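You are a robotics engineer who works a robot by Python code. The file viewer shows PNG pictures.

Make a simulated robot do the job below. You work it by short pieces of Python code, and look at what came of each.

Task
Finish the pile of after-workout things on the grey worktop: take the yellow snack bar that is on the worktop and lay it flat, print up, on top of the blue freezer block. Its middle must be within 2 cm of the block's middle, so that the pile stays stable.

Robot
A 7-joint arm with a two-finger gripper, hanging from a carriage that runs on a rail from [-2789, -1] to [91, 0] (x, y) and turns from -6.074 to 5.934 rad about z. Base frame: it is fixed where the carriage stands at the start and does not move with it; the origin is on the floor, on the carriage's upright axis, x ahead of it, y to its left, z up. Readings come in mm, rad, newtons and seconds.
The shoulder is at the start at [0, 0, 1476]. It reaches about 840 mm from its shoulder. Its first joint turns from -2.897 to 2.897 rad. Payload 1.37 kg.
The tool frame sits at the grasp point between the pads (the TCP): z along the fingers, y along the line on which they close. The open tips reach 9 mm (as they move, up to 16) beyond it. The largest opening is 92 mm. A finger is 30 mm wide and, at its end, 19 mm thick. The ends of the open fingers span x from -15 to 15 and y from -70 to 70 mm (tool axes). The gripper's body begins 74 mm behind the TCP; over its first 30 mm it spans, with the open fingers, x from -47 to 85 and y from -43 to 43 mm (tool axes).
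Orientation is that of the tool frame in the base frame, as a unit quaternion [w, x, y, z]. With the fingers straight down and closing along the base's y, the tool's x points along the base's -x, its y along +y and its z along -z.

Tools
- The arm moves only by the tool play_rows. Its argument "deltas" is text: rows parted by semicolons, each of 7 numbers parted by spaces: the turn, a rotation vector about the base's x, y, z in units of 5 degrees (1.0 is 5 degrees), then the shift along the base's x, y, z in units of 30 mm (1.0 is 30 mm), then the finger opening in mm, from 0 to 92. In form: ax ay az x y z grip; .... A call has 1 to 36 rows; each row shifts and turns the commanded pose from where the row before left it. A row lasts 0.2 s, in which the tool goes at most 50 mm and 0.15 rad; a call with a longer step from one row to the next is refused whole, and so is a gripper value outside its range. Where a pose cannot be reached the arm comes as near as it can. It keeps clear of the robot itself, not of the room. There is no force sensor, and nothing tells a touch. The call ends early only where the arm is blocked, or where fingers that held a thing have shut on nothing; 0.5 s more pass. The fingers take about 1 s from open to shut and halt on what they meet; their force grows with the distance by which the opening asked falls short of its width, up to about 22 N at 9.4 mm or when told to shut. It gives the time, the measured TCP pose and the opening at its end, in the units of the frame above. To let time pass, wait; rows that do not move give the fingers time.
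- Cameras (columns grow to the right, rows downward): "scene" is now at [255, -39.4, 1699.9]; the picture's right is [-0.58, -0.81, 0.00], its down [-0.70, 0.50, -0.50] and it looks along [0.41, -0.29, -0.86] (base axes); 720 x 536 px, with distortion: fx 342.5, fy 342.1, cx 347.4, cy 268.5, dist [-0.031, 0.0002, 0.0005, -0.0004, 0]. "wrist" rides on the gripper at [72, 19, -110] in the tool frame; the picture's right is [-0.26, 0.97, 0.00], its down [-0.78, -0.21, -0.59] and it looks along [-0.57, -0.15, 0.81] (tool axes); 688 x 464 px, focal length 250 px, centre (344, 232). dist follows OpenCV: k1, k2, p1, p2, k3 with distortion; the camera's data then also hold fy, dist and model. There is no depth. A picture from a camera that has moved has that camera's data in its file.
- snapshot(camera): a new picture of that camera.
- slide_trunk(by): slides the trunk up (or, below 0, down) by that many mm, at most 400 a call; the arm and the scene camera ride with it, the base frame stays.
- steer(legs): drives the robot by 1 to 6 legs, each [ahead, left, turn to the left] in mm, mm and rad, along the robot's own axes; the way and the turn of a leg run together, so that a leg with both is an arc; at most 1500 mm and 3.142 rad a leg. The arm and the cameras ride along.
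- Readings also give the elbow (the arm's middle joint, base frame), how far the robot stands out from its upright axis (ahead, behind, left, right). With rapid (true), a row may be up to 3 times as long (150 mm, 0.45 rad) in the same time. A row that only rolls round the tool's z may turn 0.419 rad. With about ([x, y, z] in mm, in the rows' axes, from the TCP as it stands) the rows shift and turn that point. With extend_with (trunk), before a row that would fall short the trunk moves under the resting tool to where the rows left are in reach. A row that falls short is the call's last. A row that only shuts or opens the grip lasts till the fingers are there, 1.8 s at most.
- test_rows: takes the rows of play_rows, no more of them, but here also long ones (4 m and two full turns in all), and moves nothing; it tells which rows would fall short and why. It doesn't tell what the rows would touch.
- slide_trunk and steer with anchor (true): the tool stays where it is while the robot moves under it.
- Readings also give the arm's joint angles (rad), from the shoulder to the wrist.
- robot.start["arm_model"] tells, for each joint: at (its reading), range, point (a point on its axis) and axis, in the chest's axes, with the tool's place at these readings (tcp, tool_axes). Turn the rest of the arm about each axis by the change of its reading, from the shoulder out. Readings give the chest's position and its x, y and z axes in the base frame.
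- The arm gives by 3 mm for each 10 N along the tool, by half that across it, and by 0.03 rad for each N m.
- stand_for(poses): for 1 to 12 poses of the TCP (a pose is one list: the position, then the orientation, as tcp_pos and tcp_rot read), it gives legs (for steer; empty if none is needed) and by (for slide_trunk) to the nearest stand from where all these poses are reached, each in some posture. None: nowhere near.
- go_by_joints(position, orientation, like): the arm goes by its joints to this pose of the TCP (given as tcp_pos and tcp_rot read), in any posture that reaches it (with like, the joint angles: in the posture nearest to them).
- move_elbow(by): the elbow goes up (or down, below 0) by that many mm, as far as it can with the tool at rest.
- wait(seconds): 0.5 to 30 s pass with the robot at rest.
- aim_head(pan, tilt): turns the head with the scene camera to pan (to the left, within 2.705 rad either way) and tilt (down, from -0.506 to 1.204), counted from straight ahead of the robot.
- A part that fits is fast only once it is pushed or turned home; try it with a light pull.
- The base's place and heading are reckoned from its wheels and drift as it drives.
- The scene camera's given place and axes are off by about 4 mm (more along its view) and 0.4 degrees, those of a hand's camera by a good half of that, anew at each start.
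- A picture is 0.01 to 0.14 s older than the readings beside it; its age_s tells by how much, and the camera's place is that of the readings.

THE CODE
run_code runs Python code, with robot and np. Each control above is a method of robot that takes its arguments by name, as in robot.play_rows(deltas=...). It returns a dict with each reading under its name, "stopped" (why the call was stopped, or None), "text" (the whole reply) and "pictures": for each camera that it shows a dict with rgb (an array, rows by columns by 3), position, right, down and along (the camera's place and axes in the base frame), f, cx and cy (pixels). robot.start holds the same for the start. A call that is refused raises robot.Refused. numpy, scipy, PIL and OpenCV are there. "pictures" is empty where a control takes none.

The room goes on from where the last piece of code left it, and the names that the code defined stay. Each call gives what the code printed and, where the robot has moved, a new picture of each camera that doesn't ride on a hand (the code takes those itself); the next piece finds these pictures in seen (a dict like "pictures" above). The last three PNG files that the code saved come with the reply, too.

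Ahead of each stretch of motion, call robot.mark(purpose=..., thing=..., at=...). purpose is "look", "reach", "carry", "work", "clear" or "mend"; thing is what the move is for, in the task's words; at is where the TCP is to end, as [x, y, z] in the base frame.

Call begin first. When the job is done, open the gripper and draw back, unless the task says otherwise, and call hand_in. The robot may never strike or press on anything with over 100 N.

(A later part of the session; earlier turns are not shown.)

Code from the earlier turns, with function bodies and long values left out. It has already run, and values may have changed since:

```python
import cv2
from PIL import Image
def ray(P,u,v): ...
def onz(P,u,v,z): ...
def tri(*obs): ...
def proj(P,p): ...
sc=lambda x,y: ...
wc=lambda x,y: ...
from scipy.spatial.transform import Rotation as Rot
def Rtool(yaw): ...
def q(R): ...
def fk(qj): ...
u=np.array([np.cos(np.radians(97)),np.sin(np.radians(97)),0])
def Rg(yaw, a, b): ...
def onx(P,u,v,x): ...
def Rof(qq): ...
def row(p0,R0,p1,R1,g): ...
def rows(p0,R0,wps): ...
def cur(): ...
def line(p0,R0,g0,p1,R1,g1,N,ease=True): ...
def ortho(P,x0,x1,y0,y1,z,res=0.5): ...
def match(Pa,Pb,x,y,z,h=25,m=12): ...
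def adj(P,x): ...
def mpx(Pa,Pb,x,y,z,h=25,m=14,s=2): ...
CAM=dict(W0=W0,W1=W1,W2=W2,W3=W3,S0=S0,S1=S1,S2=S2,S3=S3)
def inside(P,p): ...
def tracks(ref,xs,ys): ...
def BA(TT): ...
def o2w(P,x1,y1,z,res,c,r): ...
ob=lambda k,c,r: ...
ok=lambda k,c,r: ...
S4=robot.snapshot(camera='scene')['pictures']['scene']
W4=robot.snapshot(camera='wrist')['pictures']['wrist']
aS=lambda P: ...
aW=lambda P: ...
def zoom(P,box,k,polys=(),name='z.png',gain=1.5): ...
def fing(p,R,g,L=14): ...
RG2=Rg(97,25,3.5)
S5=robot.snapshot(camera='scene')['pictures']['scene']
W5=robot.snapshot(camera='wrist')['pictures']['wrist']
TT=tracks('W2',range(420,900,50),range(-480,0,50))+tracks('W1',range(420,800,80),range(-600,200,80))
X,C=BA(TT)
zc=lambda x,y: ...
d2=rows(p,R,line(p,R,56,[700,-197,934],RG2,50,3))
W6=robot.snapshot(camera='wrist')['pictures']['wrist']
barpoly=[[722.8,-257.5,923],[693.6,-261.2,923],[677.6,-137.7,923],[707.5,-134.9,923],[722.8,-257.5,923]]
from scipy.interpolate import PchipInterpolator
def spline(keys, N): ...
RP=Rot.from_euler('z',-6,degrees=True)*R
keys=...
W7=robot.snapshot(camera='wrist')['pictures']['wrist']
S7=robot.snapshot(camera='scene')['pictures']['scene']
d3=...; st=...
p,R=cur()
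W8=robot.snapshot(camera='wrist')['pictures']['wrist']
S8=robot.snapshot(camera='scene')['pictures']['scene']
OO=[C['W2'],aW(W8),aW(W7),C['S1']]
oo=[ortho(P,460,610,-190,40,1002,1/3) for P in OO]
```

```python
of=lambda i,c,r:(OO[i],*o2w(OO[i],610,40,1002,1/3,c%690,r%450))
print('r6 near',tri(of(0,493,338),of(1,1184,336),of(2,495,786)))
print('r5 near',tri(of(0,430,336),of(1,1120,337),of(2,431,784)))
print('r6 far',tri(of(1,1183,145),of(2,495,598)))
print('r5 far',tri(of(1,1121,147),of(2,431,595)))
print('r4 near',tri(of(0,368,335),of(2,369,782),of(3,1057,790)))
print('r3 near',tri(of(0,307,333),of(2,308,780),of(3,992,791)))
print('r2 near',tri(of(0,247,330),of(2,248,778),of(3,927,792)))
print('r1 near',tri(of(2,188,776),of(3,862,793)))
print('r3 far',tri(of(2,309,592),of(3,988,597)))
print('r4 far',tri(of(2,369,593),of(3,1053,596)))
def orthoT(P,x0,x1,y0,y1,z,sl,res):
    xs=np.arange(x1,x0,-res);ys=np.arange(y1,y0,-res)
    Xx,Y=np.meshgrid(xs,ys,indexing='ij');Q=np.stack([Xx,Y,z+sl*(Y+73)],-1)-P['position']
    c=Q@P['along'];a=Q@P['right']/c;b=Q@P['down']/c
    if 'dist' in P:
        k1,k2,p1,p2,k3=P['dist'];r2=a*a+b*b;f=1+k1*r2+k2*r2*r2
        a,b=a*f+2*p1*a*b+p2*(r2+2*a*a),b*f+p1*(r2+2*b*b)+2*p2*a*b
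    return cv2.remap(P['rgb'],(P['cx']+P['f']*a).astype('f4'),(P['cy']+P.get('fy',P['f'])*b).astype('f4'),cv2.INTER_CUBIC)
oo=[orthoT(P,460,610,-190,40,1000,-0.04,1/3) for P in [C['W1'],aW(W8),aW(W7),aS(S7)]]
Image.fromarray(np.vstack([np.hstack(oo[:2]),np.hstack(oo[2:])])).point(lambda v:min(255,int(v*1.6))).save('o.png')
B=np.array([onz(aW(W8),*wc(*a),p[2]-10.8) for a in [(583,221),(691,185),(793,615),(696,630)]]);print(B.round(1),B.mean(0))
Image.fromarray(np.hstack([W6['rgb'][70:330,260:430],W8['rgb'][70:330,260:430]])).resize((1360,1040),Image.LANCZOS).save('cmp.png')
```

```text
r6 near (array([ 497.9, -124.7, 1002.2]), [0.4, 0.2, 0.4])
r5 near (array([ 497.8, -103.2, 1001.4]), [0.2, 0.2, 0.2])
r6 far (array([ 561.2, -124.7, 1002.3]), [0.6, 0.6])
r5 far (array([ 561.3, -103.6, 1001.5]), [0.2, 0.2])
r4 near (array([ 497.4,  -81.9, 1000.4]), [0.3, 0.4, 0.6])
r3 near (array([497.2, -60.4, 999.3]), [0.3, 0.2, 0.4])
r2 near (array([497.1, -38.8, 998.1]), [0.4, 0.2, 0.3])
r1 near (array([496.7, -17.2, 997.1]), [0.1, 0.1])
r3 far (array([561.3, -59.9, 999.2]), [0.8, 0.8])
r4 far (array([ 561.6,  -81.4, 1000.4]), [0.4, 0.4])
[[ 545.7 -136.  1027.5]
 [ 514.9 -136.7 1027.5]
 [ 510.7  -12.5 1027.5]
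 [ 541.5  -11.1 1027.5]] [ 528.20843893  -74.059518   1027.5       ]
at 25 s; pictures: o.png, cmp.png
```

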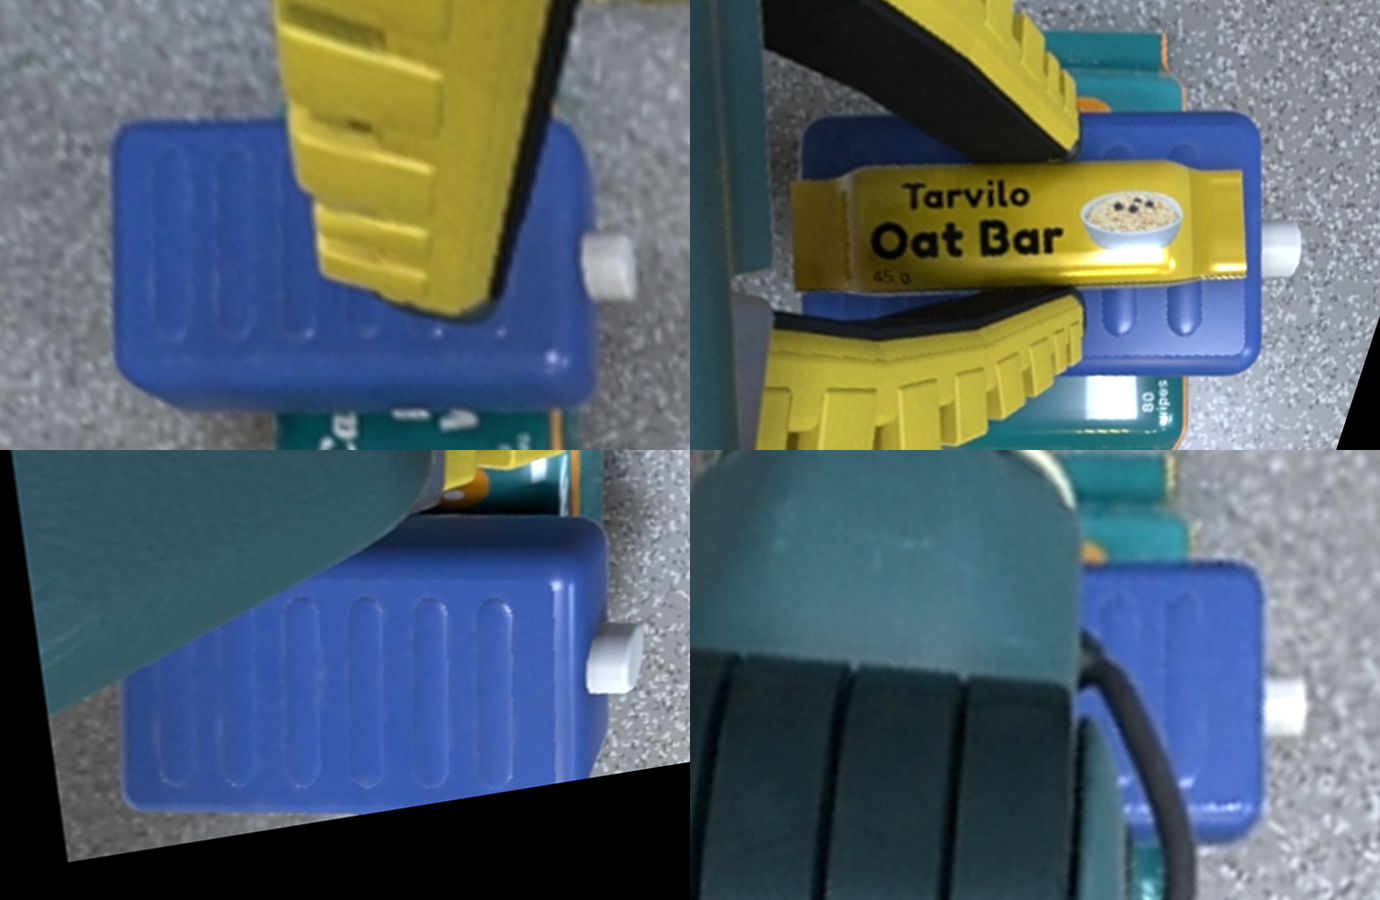

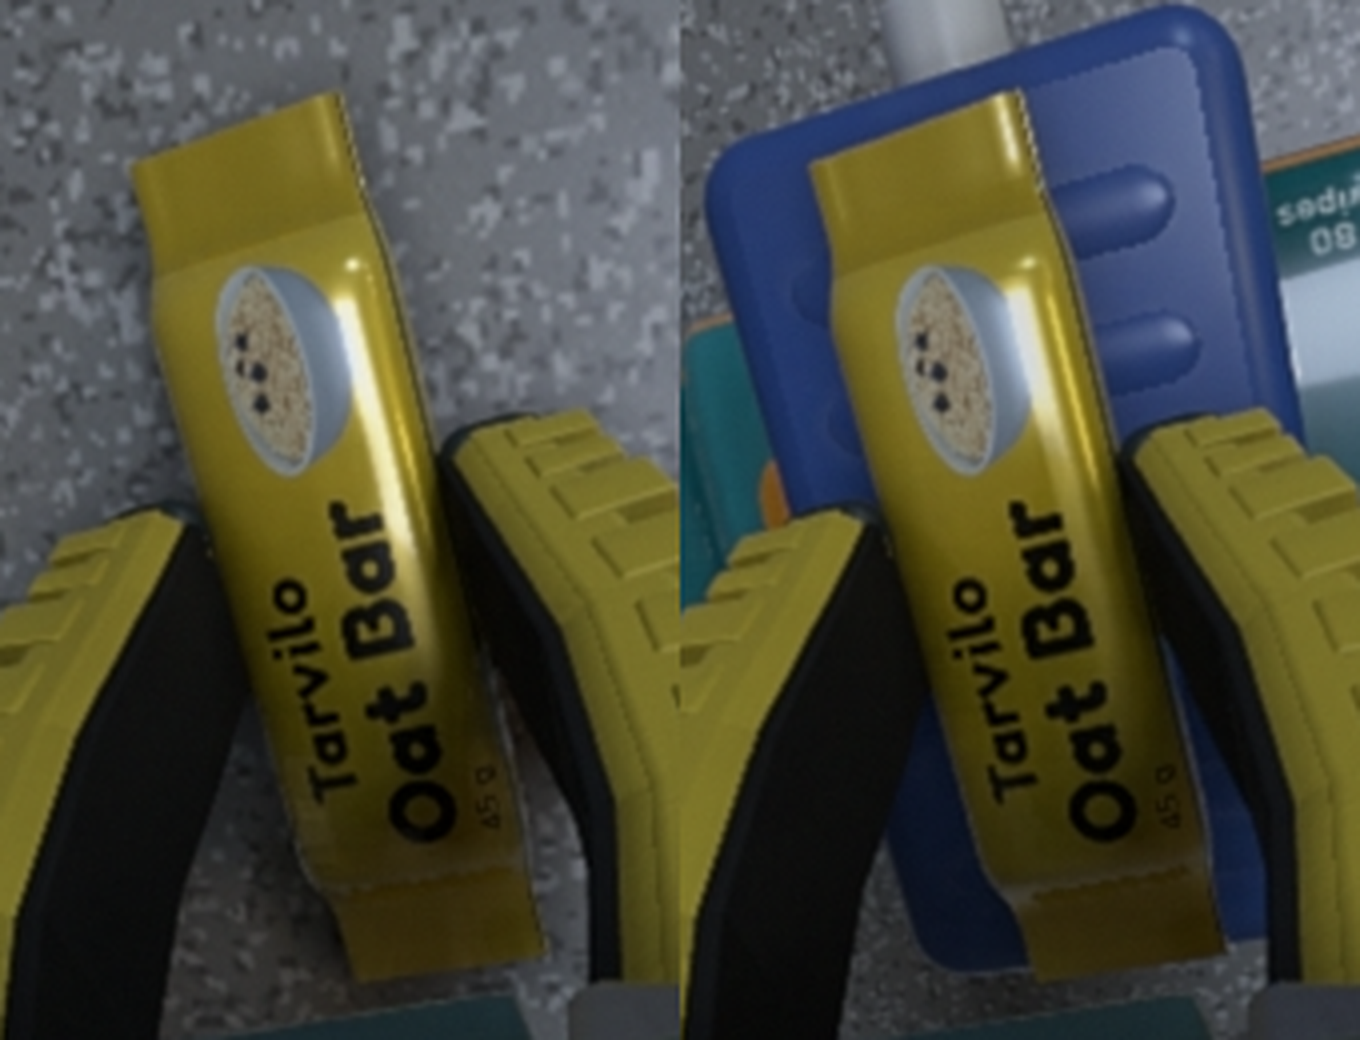

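```python
RPl=Rot.from_euler('x',-2.8,degrees=True)*Rot.from_euler('z',-1.0,degrees=True)*R
d4=rows(p,R,line(p,R,25,[529,-72,1021.0],RPl,25,4))
t=robot.test_rows(deltas=d4+'; 0 0 0 0 0 0 50; 0 0 0 0 0.2 0.7 55; 0 0 0 0 0.5 1.3 65; 0 0 0 0 0.5 1.3 80; 0 0 0 0 0.3 0.7 90')['text'];print(t)
st=robot.play_rows(deltas=d4);print(st['text'])
p,R=cur()
W9=robot.snapshot(camera='wrist')['pictures']['wrist']
Image.fromarray(np.hstack([W8['rgb'][40:330,250:430],W9['rgb'][40:330,250:430]])).resize((1440,1160),Image.LANCZOS).save('cmp.png')
oo=[orthoT(P,460,610,-190,40,1000,-0.049,1/3) for P in [aW(W8),aW(W9)]]
Image.fromarray(np.vstack(oo)).point(lambda v:min(255,int(v*1.6))).save('o.png')
```

```text
every row is in reach
time: 25.9
tcp_pos: [527.6, -69.4, 1022.5]
tcp_rot: [-0.146, -0.684, 0.69, -0.188]
opening: 30.5
joint angles: [-0.199, 0.154, 0.562, 1.222, -0.517, -1.93, -1.55]
elbow: [236.3, 32.3, 1118.7]
joints allow a turn about the tool's z of: [4.538, -1.396]
trunk travel left (down, up): [-412.0, 248.0]
robot x, y, heading: [88.4, 1.8, -0.002]
stands out: [481.0, 94.0, 137.0, 136.0]
chest position: [86.7, 0.7, 1369.2]
chest axes: [[1.0, 0.0, 0.0], [0.0, 1.0, 0.0], [0.0, 0.0, 1.0]]
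head pan, tilt: [-0.621, 1.042]
at 26 s; pictures: scene, cmp.png, o.png
```

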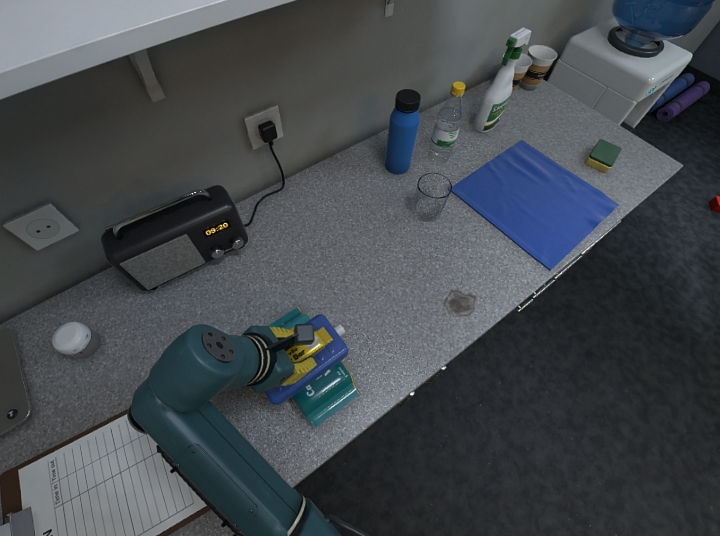

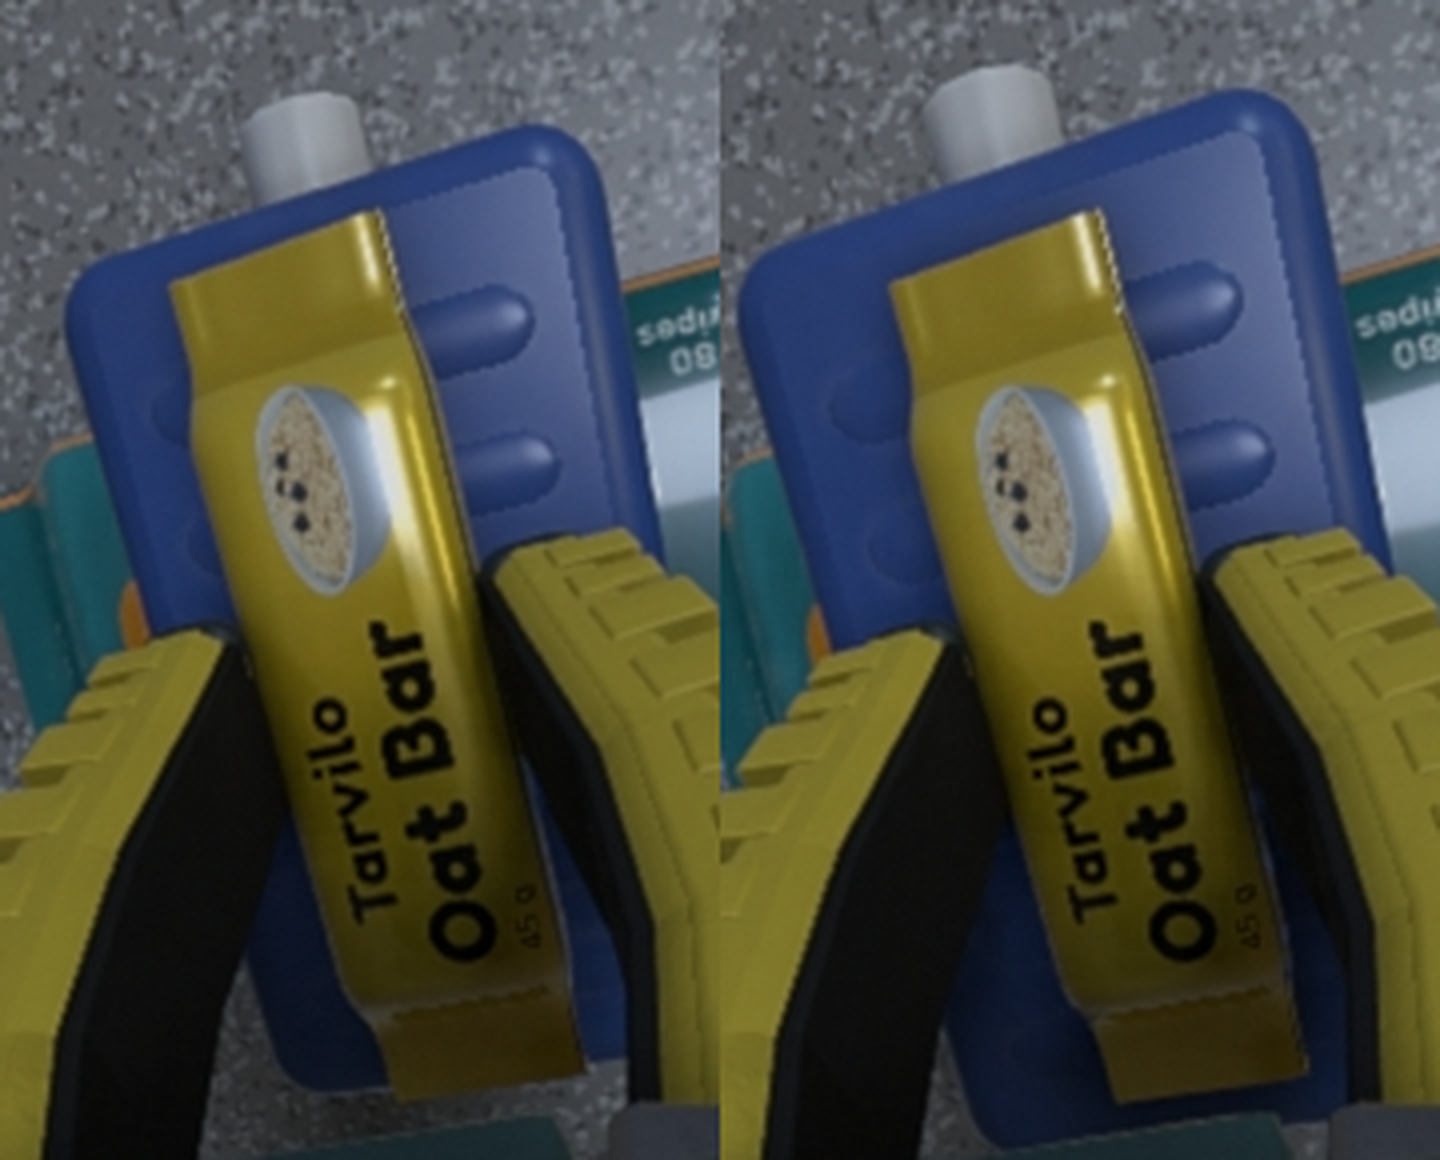

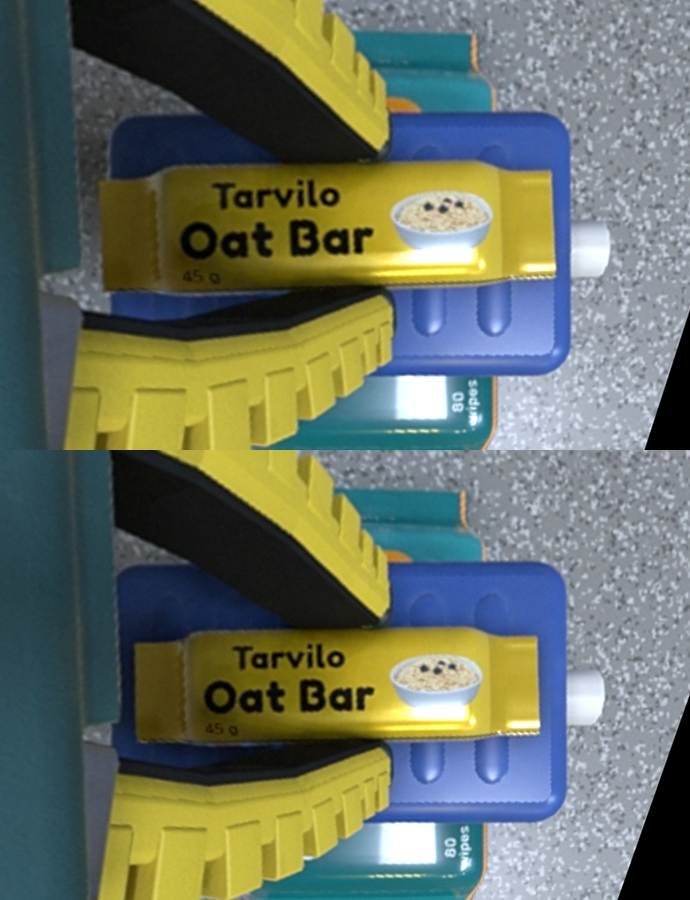

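```python
S9=robot.snapshot(camera='scene')['pictures']['scene']
CAM.update(W6=W6,W7=W7,W8=W8,W9=W9)
for k in ('S2','S3','W3'):CAM.pop(k,None)
TT=tracks('W2',range(420,900,45),range(-480,0,45))+tracks('W8',range(410,900,60),range(-420,100,60))+tracks('W1',range(420,800,110),range(-600,200,110));print(len(TT),{k:sum(k in t for t in TT) for k in CAM})
X2,C2=BA(TT)
for k in ('W6','W8','W9'):print(k,C2[k]['position']-adj(CAM[k],X2[:6])['position'])
o8=lambda c,r:proj(aW(W8),[610-r/3,40-c/3,1000-0.049*(40-c/3+73)])
o9=lambda c,r:proj(aW(W9),[610-r/3,40-c/3,1000-0.049*(40-c/3+73)])
print(tri((C2['W2'],*of(0,493,338)[1:]),(C2['W7'],*of(2,495,786)[1:]),(C2['W8'],*o8(494,337))))
print(tri((C2['W2'],*of(0,430,336)[1:]),(C2['W7'],*of(2,431,784)[1:]),(C2['W8'],*o8(429,337))))
# bar corners carried rigidly with the camera from W6 to W9
M=lambda P:np.stack([P['right'],P['down'],P['along']],1)
bb=np.array([[699.5,-198,X2[12]]])+np.outer([-45,0,45],u)
print(((bb-C2['W6']['position'])@M(C2['W6']))@M(C2['W9']).T+C2['W9']['position'])
Image.fromarray(np.hstack([S['rgb'][295:435,250:370] for S in (S8,S9)])).resize((1440,840),Image.LANCZOS).save('cmp.png')
oo=[orthoT(C2[k],460,610,-190,40,1000,-0.049,1/3) for k in ('W8','W9')]
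Image.fromarray(np.vstack(oo)).point(lambda v:min(255,int(v*1.6))).save('o.png')
```

```text
66 {'W0': 43, 'W1': 54, 'W2': 49, 'S0': 58, 'S1': 52, 'W4': 49, 'W5': 22, 'S4': 40, 'S5': 44, 'W6': 21, 'W7': 36, 'W8': 38, 'W9': 40}
[ 8.4000e-01  9.0000e-01  6.8000e-01  7.0000e-02 -2.3000e-01 -3.0000e-02
  1.3500e+00 -2.6900e+00  1.4200e+00 -2.5000e-01  3.2000e-01  4.0000e-02
  9.1316e+02] [0.61 0.83 1.84 0.06 0.06 0.12 0.97 1.1  2.04 0.09 0.1  0.13 1.94] 0.299410476165922
[[-0.12 -0.36  0.23 -0.15 -0.03 -0.08]
 [ 0.01  0.16 -0.07 -0.06  0.03 -0.02]
 [ 0.02  0.18  0.35  0.05  0.02  0.04]
 [-0.06 -0.04 -0.04 -0.02  0.02  0.01]
 [ 0.04 -0.01  0.2  -0.02  0.01 -0.01]
 [-0.11  0.19  0.63 -0.01 -0.03 -0.  ]
 [ 0.03 -0.3  -0.61  0.02 -0.03  0.  ]
 [ 0.03 -0.06 -0.02  0.    0.01 -0.  ]
 [ 0.22 -0.36  0.07  0.   -0.01  0.  ]
 [-0.22 -0.63  0.23  0.07  0.02  0.05]
 [-0.32  0.52  0.24 -0.   -0.01  0.03]
 [ 0.31  0.4   0.13  0.   -0.05 -0.01]
 [ 0.64  0.01 -1.1   0.08  0.03 -0.01]]
W6 [ 0.2084112  -0.59834885 -0.31650021]
W8 [-0.19354268  0.47652906 -0.08739819]
W9 [-0.84374674  0.01260959  0.95526154]
(array([ 497.3, -124.3, 1001.4]), [0.4, 0.5, 0.3])
(array([ 497.3, -102.5, 1000.5]), [0.3, 0.5, 0.3])
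[[ 528.35106369 -118.68359314 1003.62257028]
 [ 528.09435456  -73.73036968 1001.61728603]
 [ 527.83764544  -28.77714623  999.61200179]]
at 26 s; pictures: cmp.png, o.png
```

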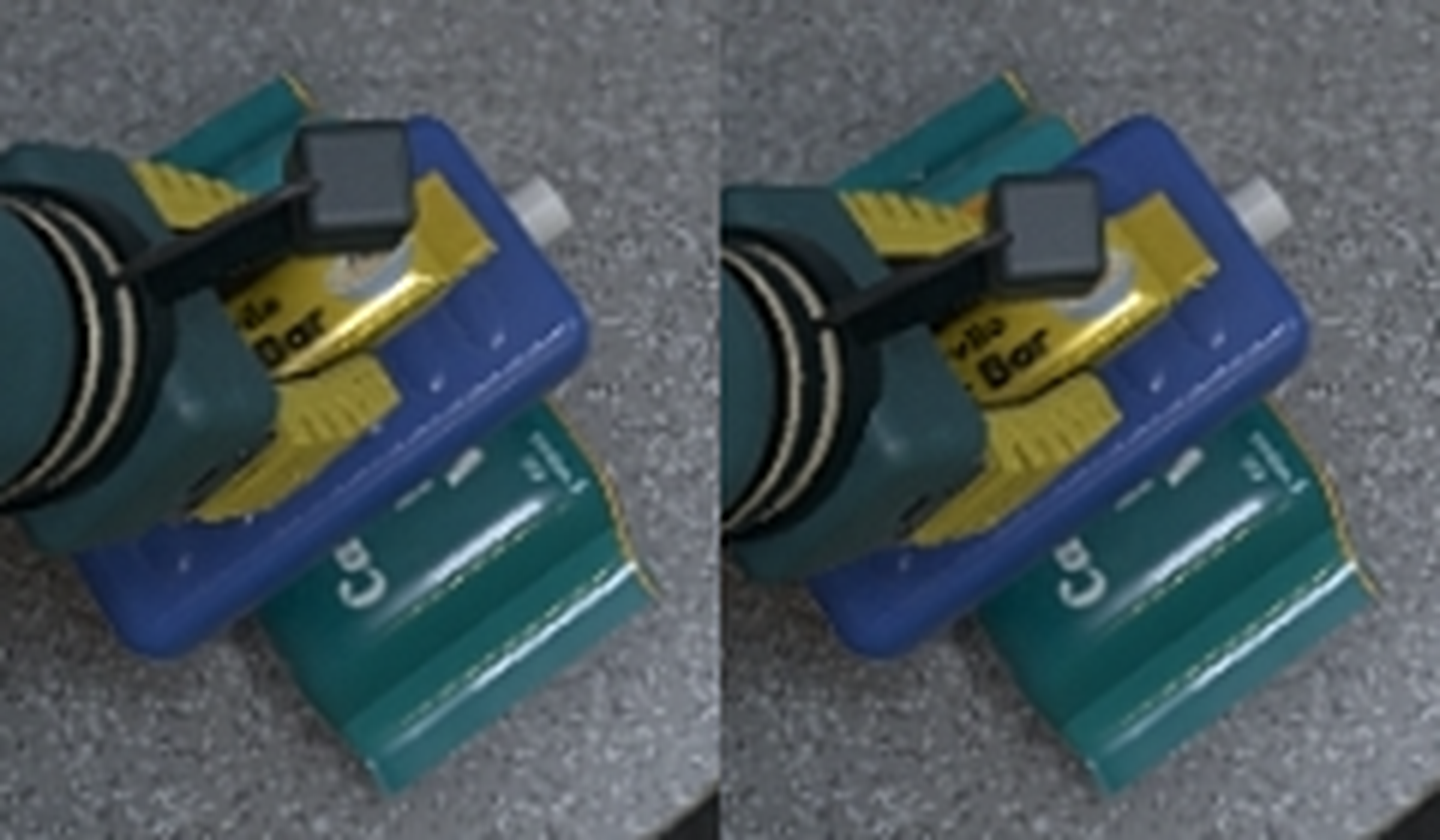

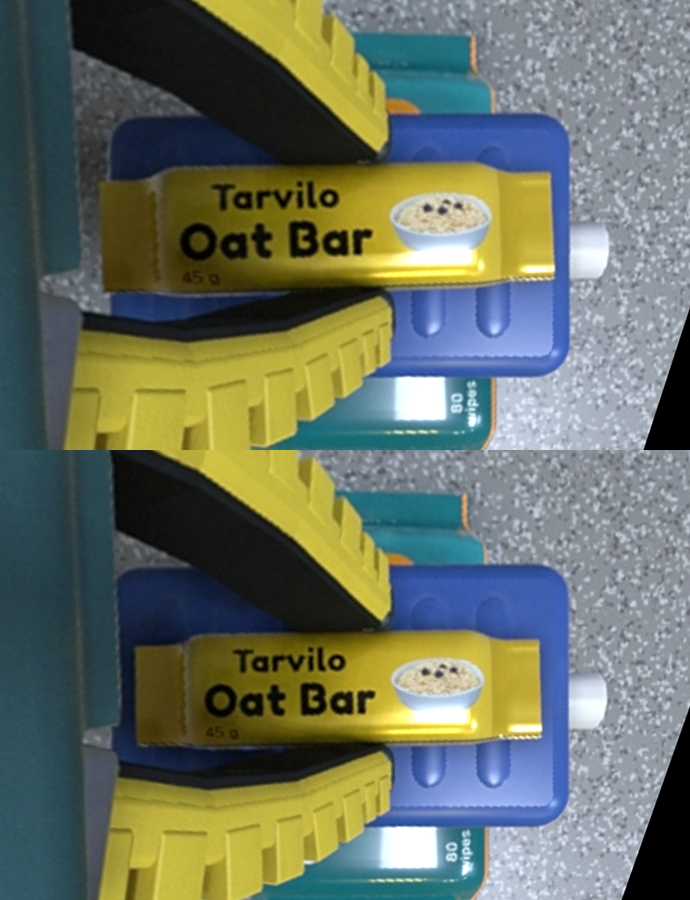

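```python
st=robot.play_rows(deltas='0 0 0 0 0 -0.055 25');print(st['tcp_pos'])
p,R=cur()
end=p+[0,25,120]
robot.mark(purpose='clear',thing='yellow snack bar',at=[float(v) for v in end])
d5='0 0 0 0 0 0 46; '+rows(p,R,line(p,R,46,end,R,90,6))
t=robot.test_rows(deltas=d5)['text'];print(t)
if t.startswith('every row'):
    st=robot.play_rows(deltas=d5);print(st['text'])
W10=robot.snapshot(camera='wrist')['pictures']['wrist'];S10=robot.snapshot(camera='scene')['pictures']['scene']
Image.fromarray(W10['rgb']).resize((1376,928),Image.LANCZOS).save('w10.png')
Image.fromarray(np.hstack([S['rgb'][295:435,250:370] for S in (S9,S10)])).resize((1440,840),Image.LANCZOS).save('cmp.png')
oo=[orthoT(adj(W10,X2[:6]),460,610,-190,40,z,-0.049,1/3) for z in (997,1010)]
Image.fromarray(np.vstack(oo)).point(lambda v:min(255,int(v*1.6))).save('o.png')
```

```text
[527.6, -70.6, 1021.0]
every row is in reach
time: 28.7
tcp_pos: [528.0, -43.6, 1140.4]
tcp_rot: [-0.148, -0.684, 0.688, -0.191]
opening: 89.5
joint angles: [-0.257, 0.038, 1.281, 0.705, -0.545, -2.03, -1.552]
elbow: [247.6, 43.1, 1213.4]
joints allow a turn about the tool's z of: [4.538, -1.396]
trunk travel left (down, up): [-412.0, 248.0]
robot x, y, heading: [88.4, 1.8, -0.002]
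stands out: [510.0, 94.0, 164.0, 136.0]
chest position: [87.1, 0.8, 1374.7]
chest axes: [[1.0, 0.0, 0.0], [0.0, 1.0, 0.0], [0.0, 0.0, 1.0]]
head pan, tilt: [-0.621, 1.042]
at 29 s; pictures: scene, w10.png, cmp.png, o.png
```

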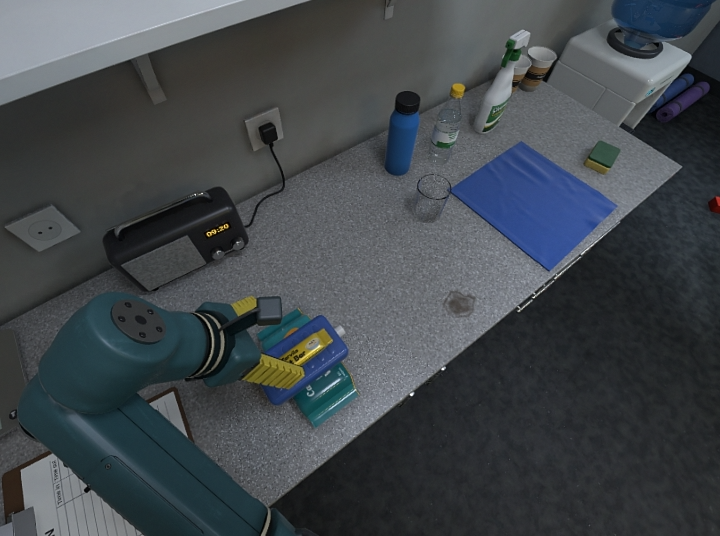

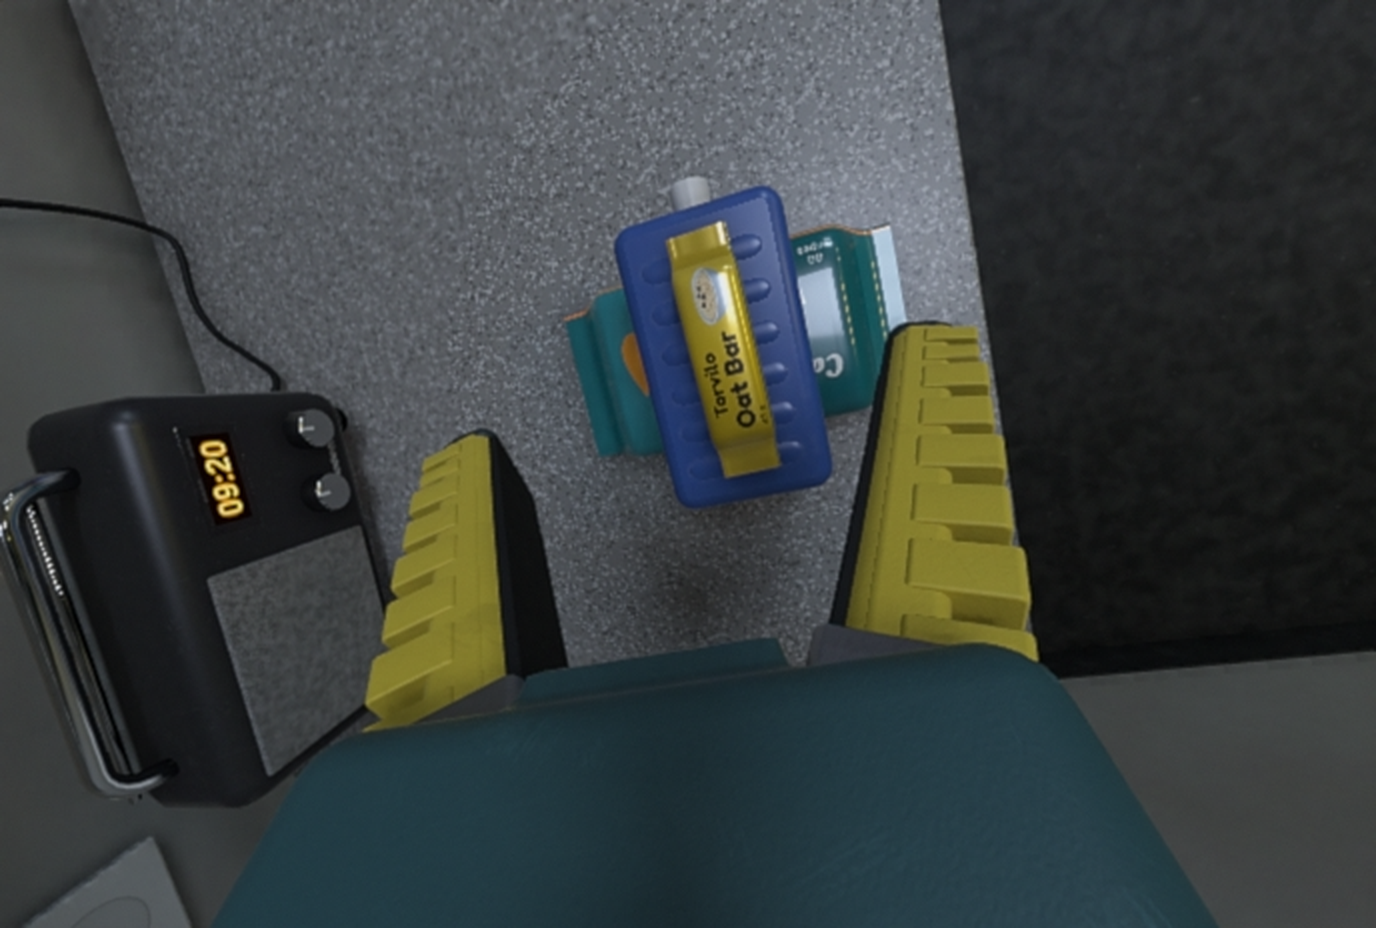

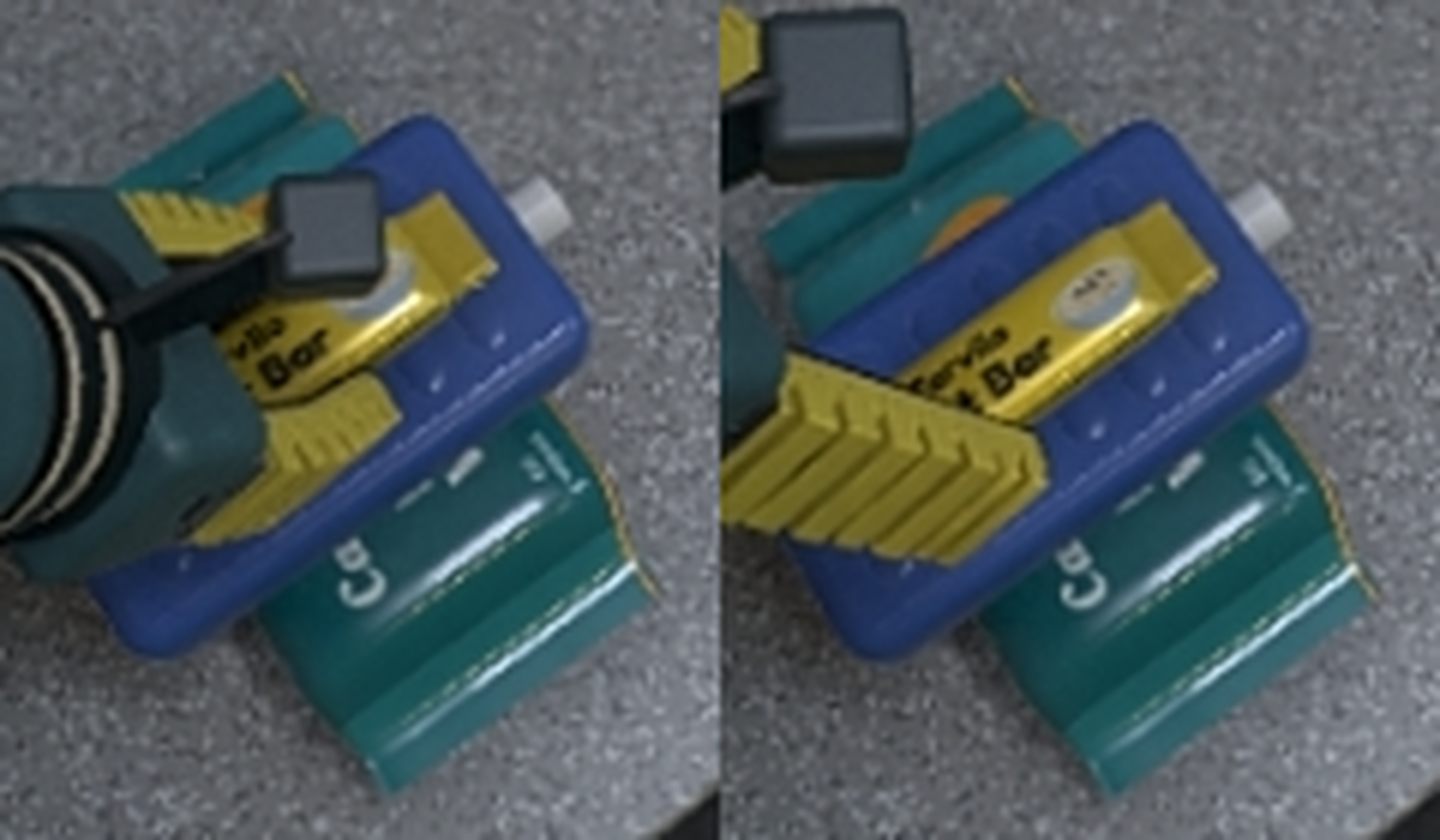

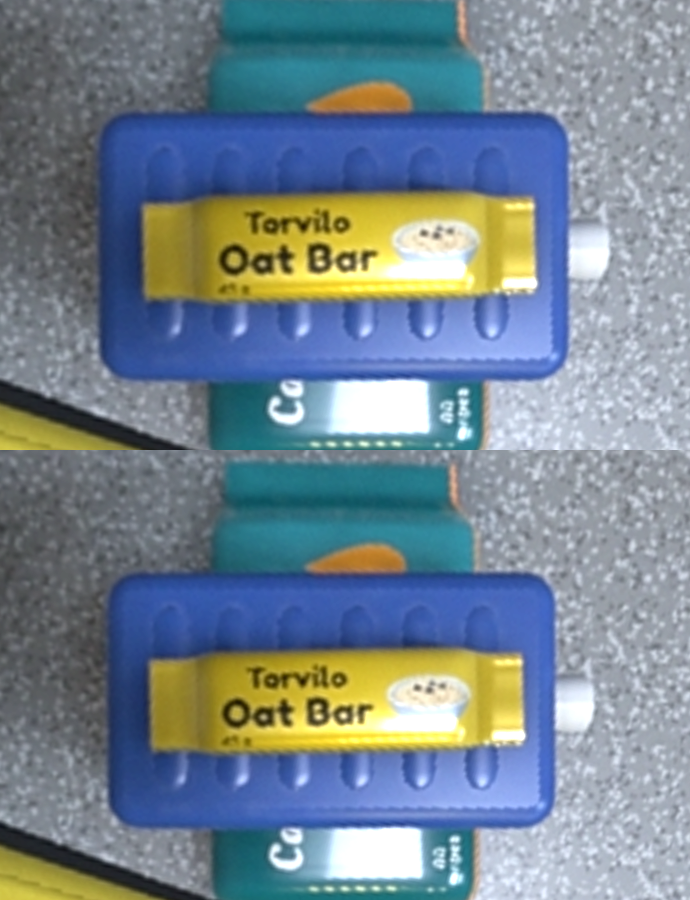

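Request:
hand_in()

```text
Handed in.
```

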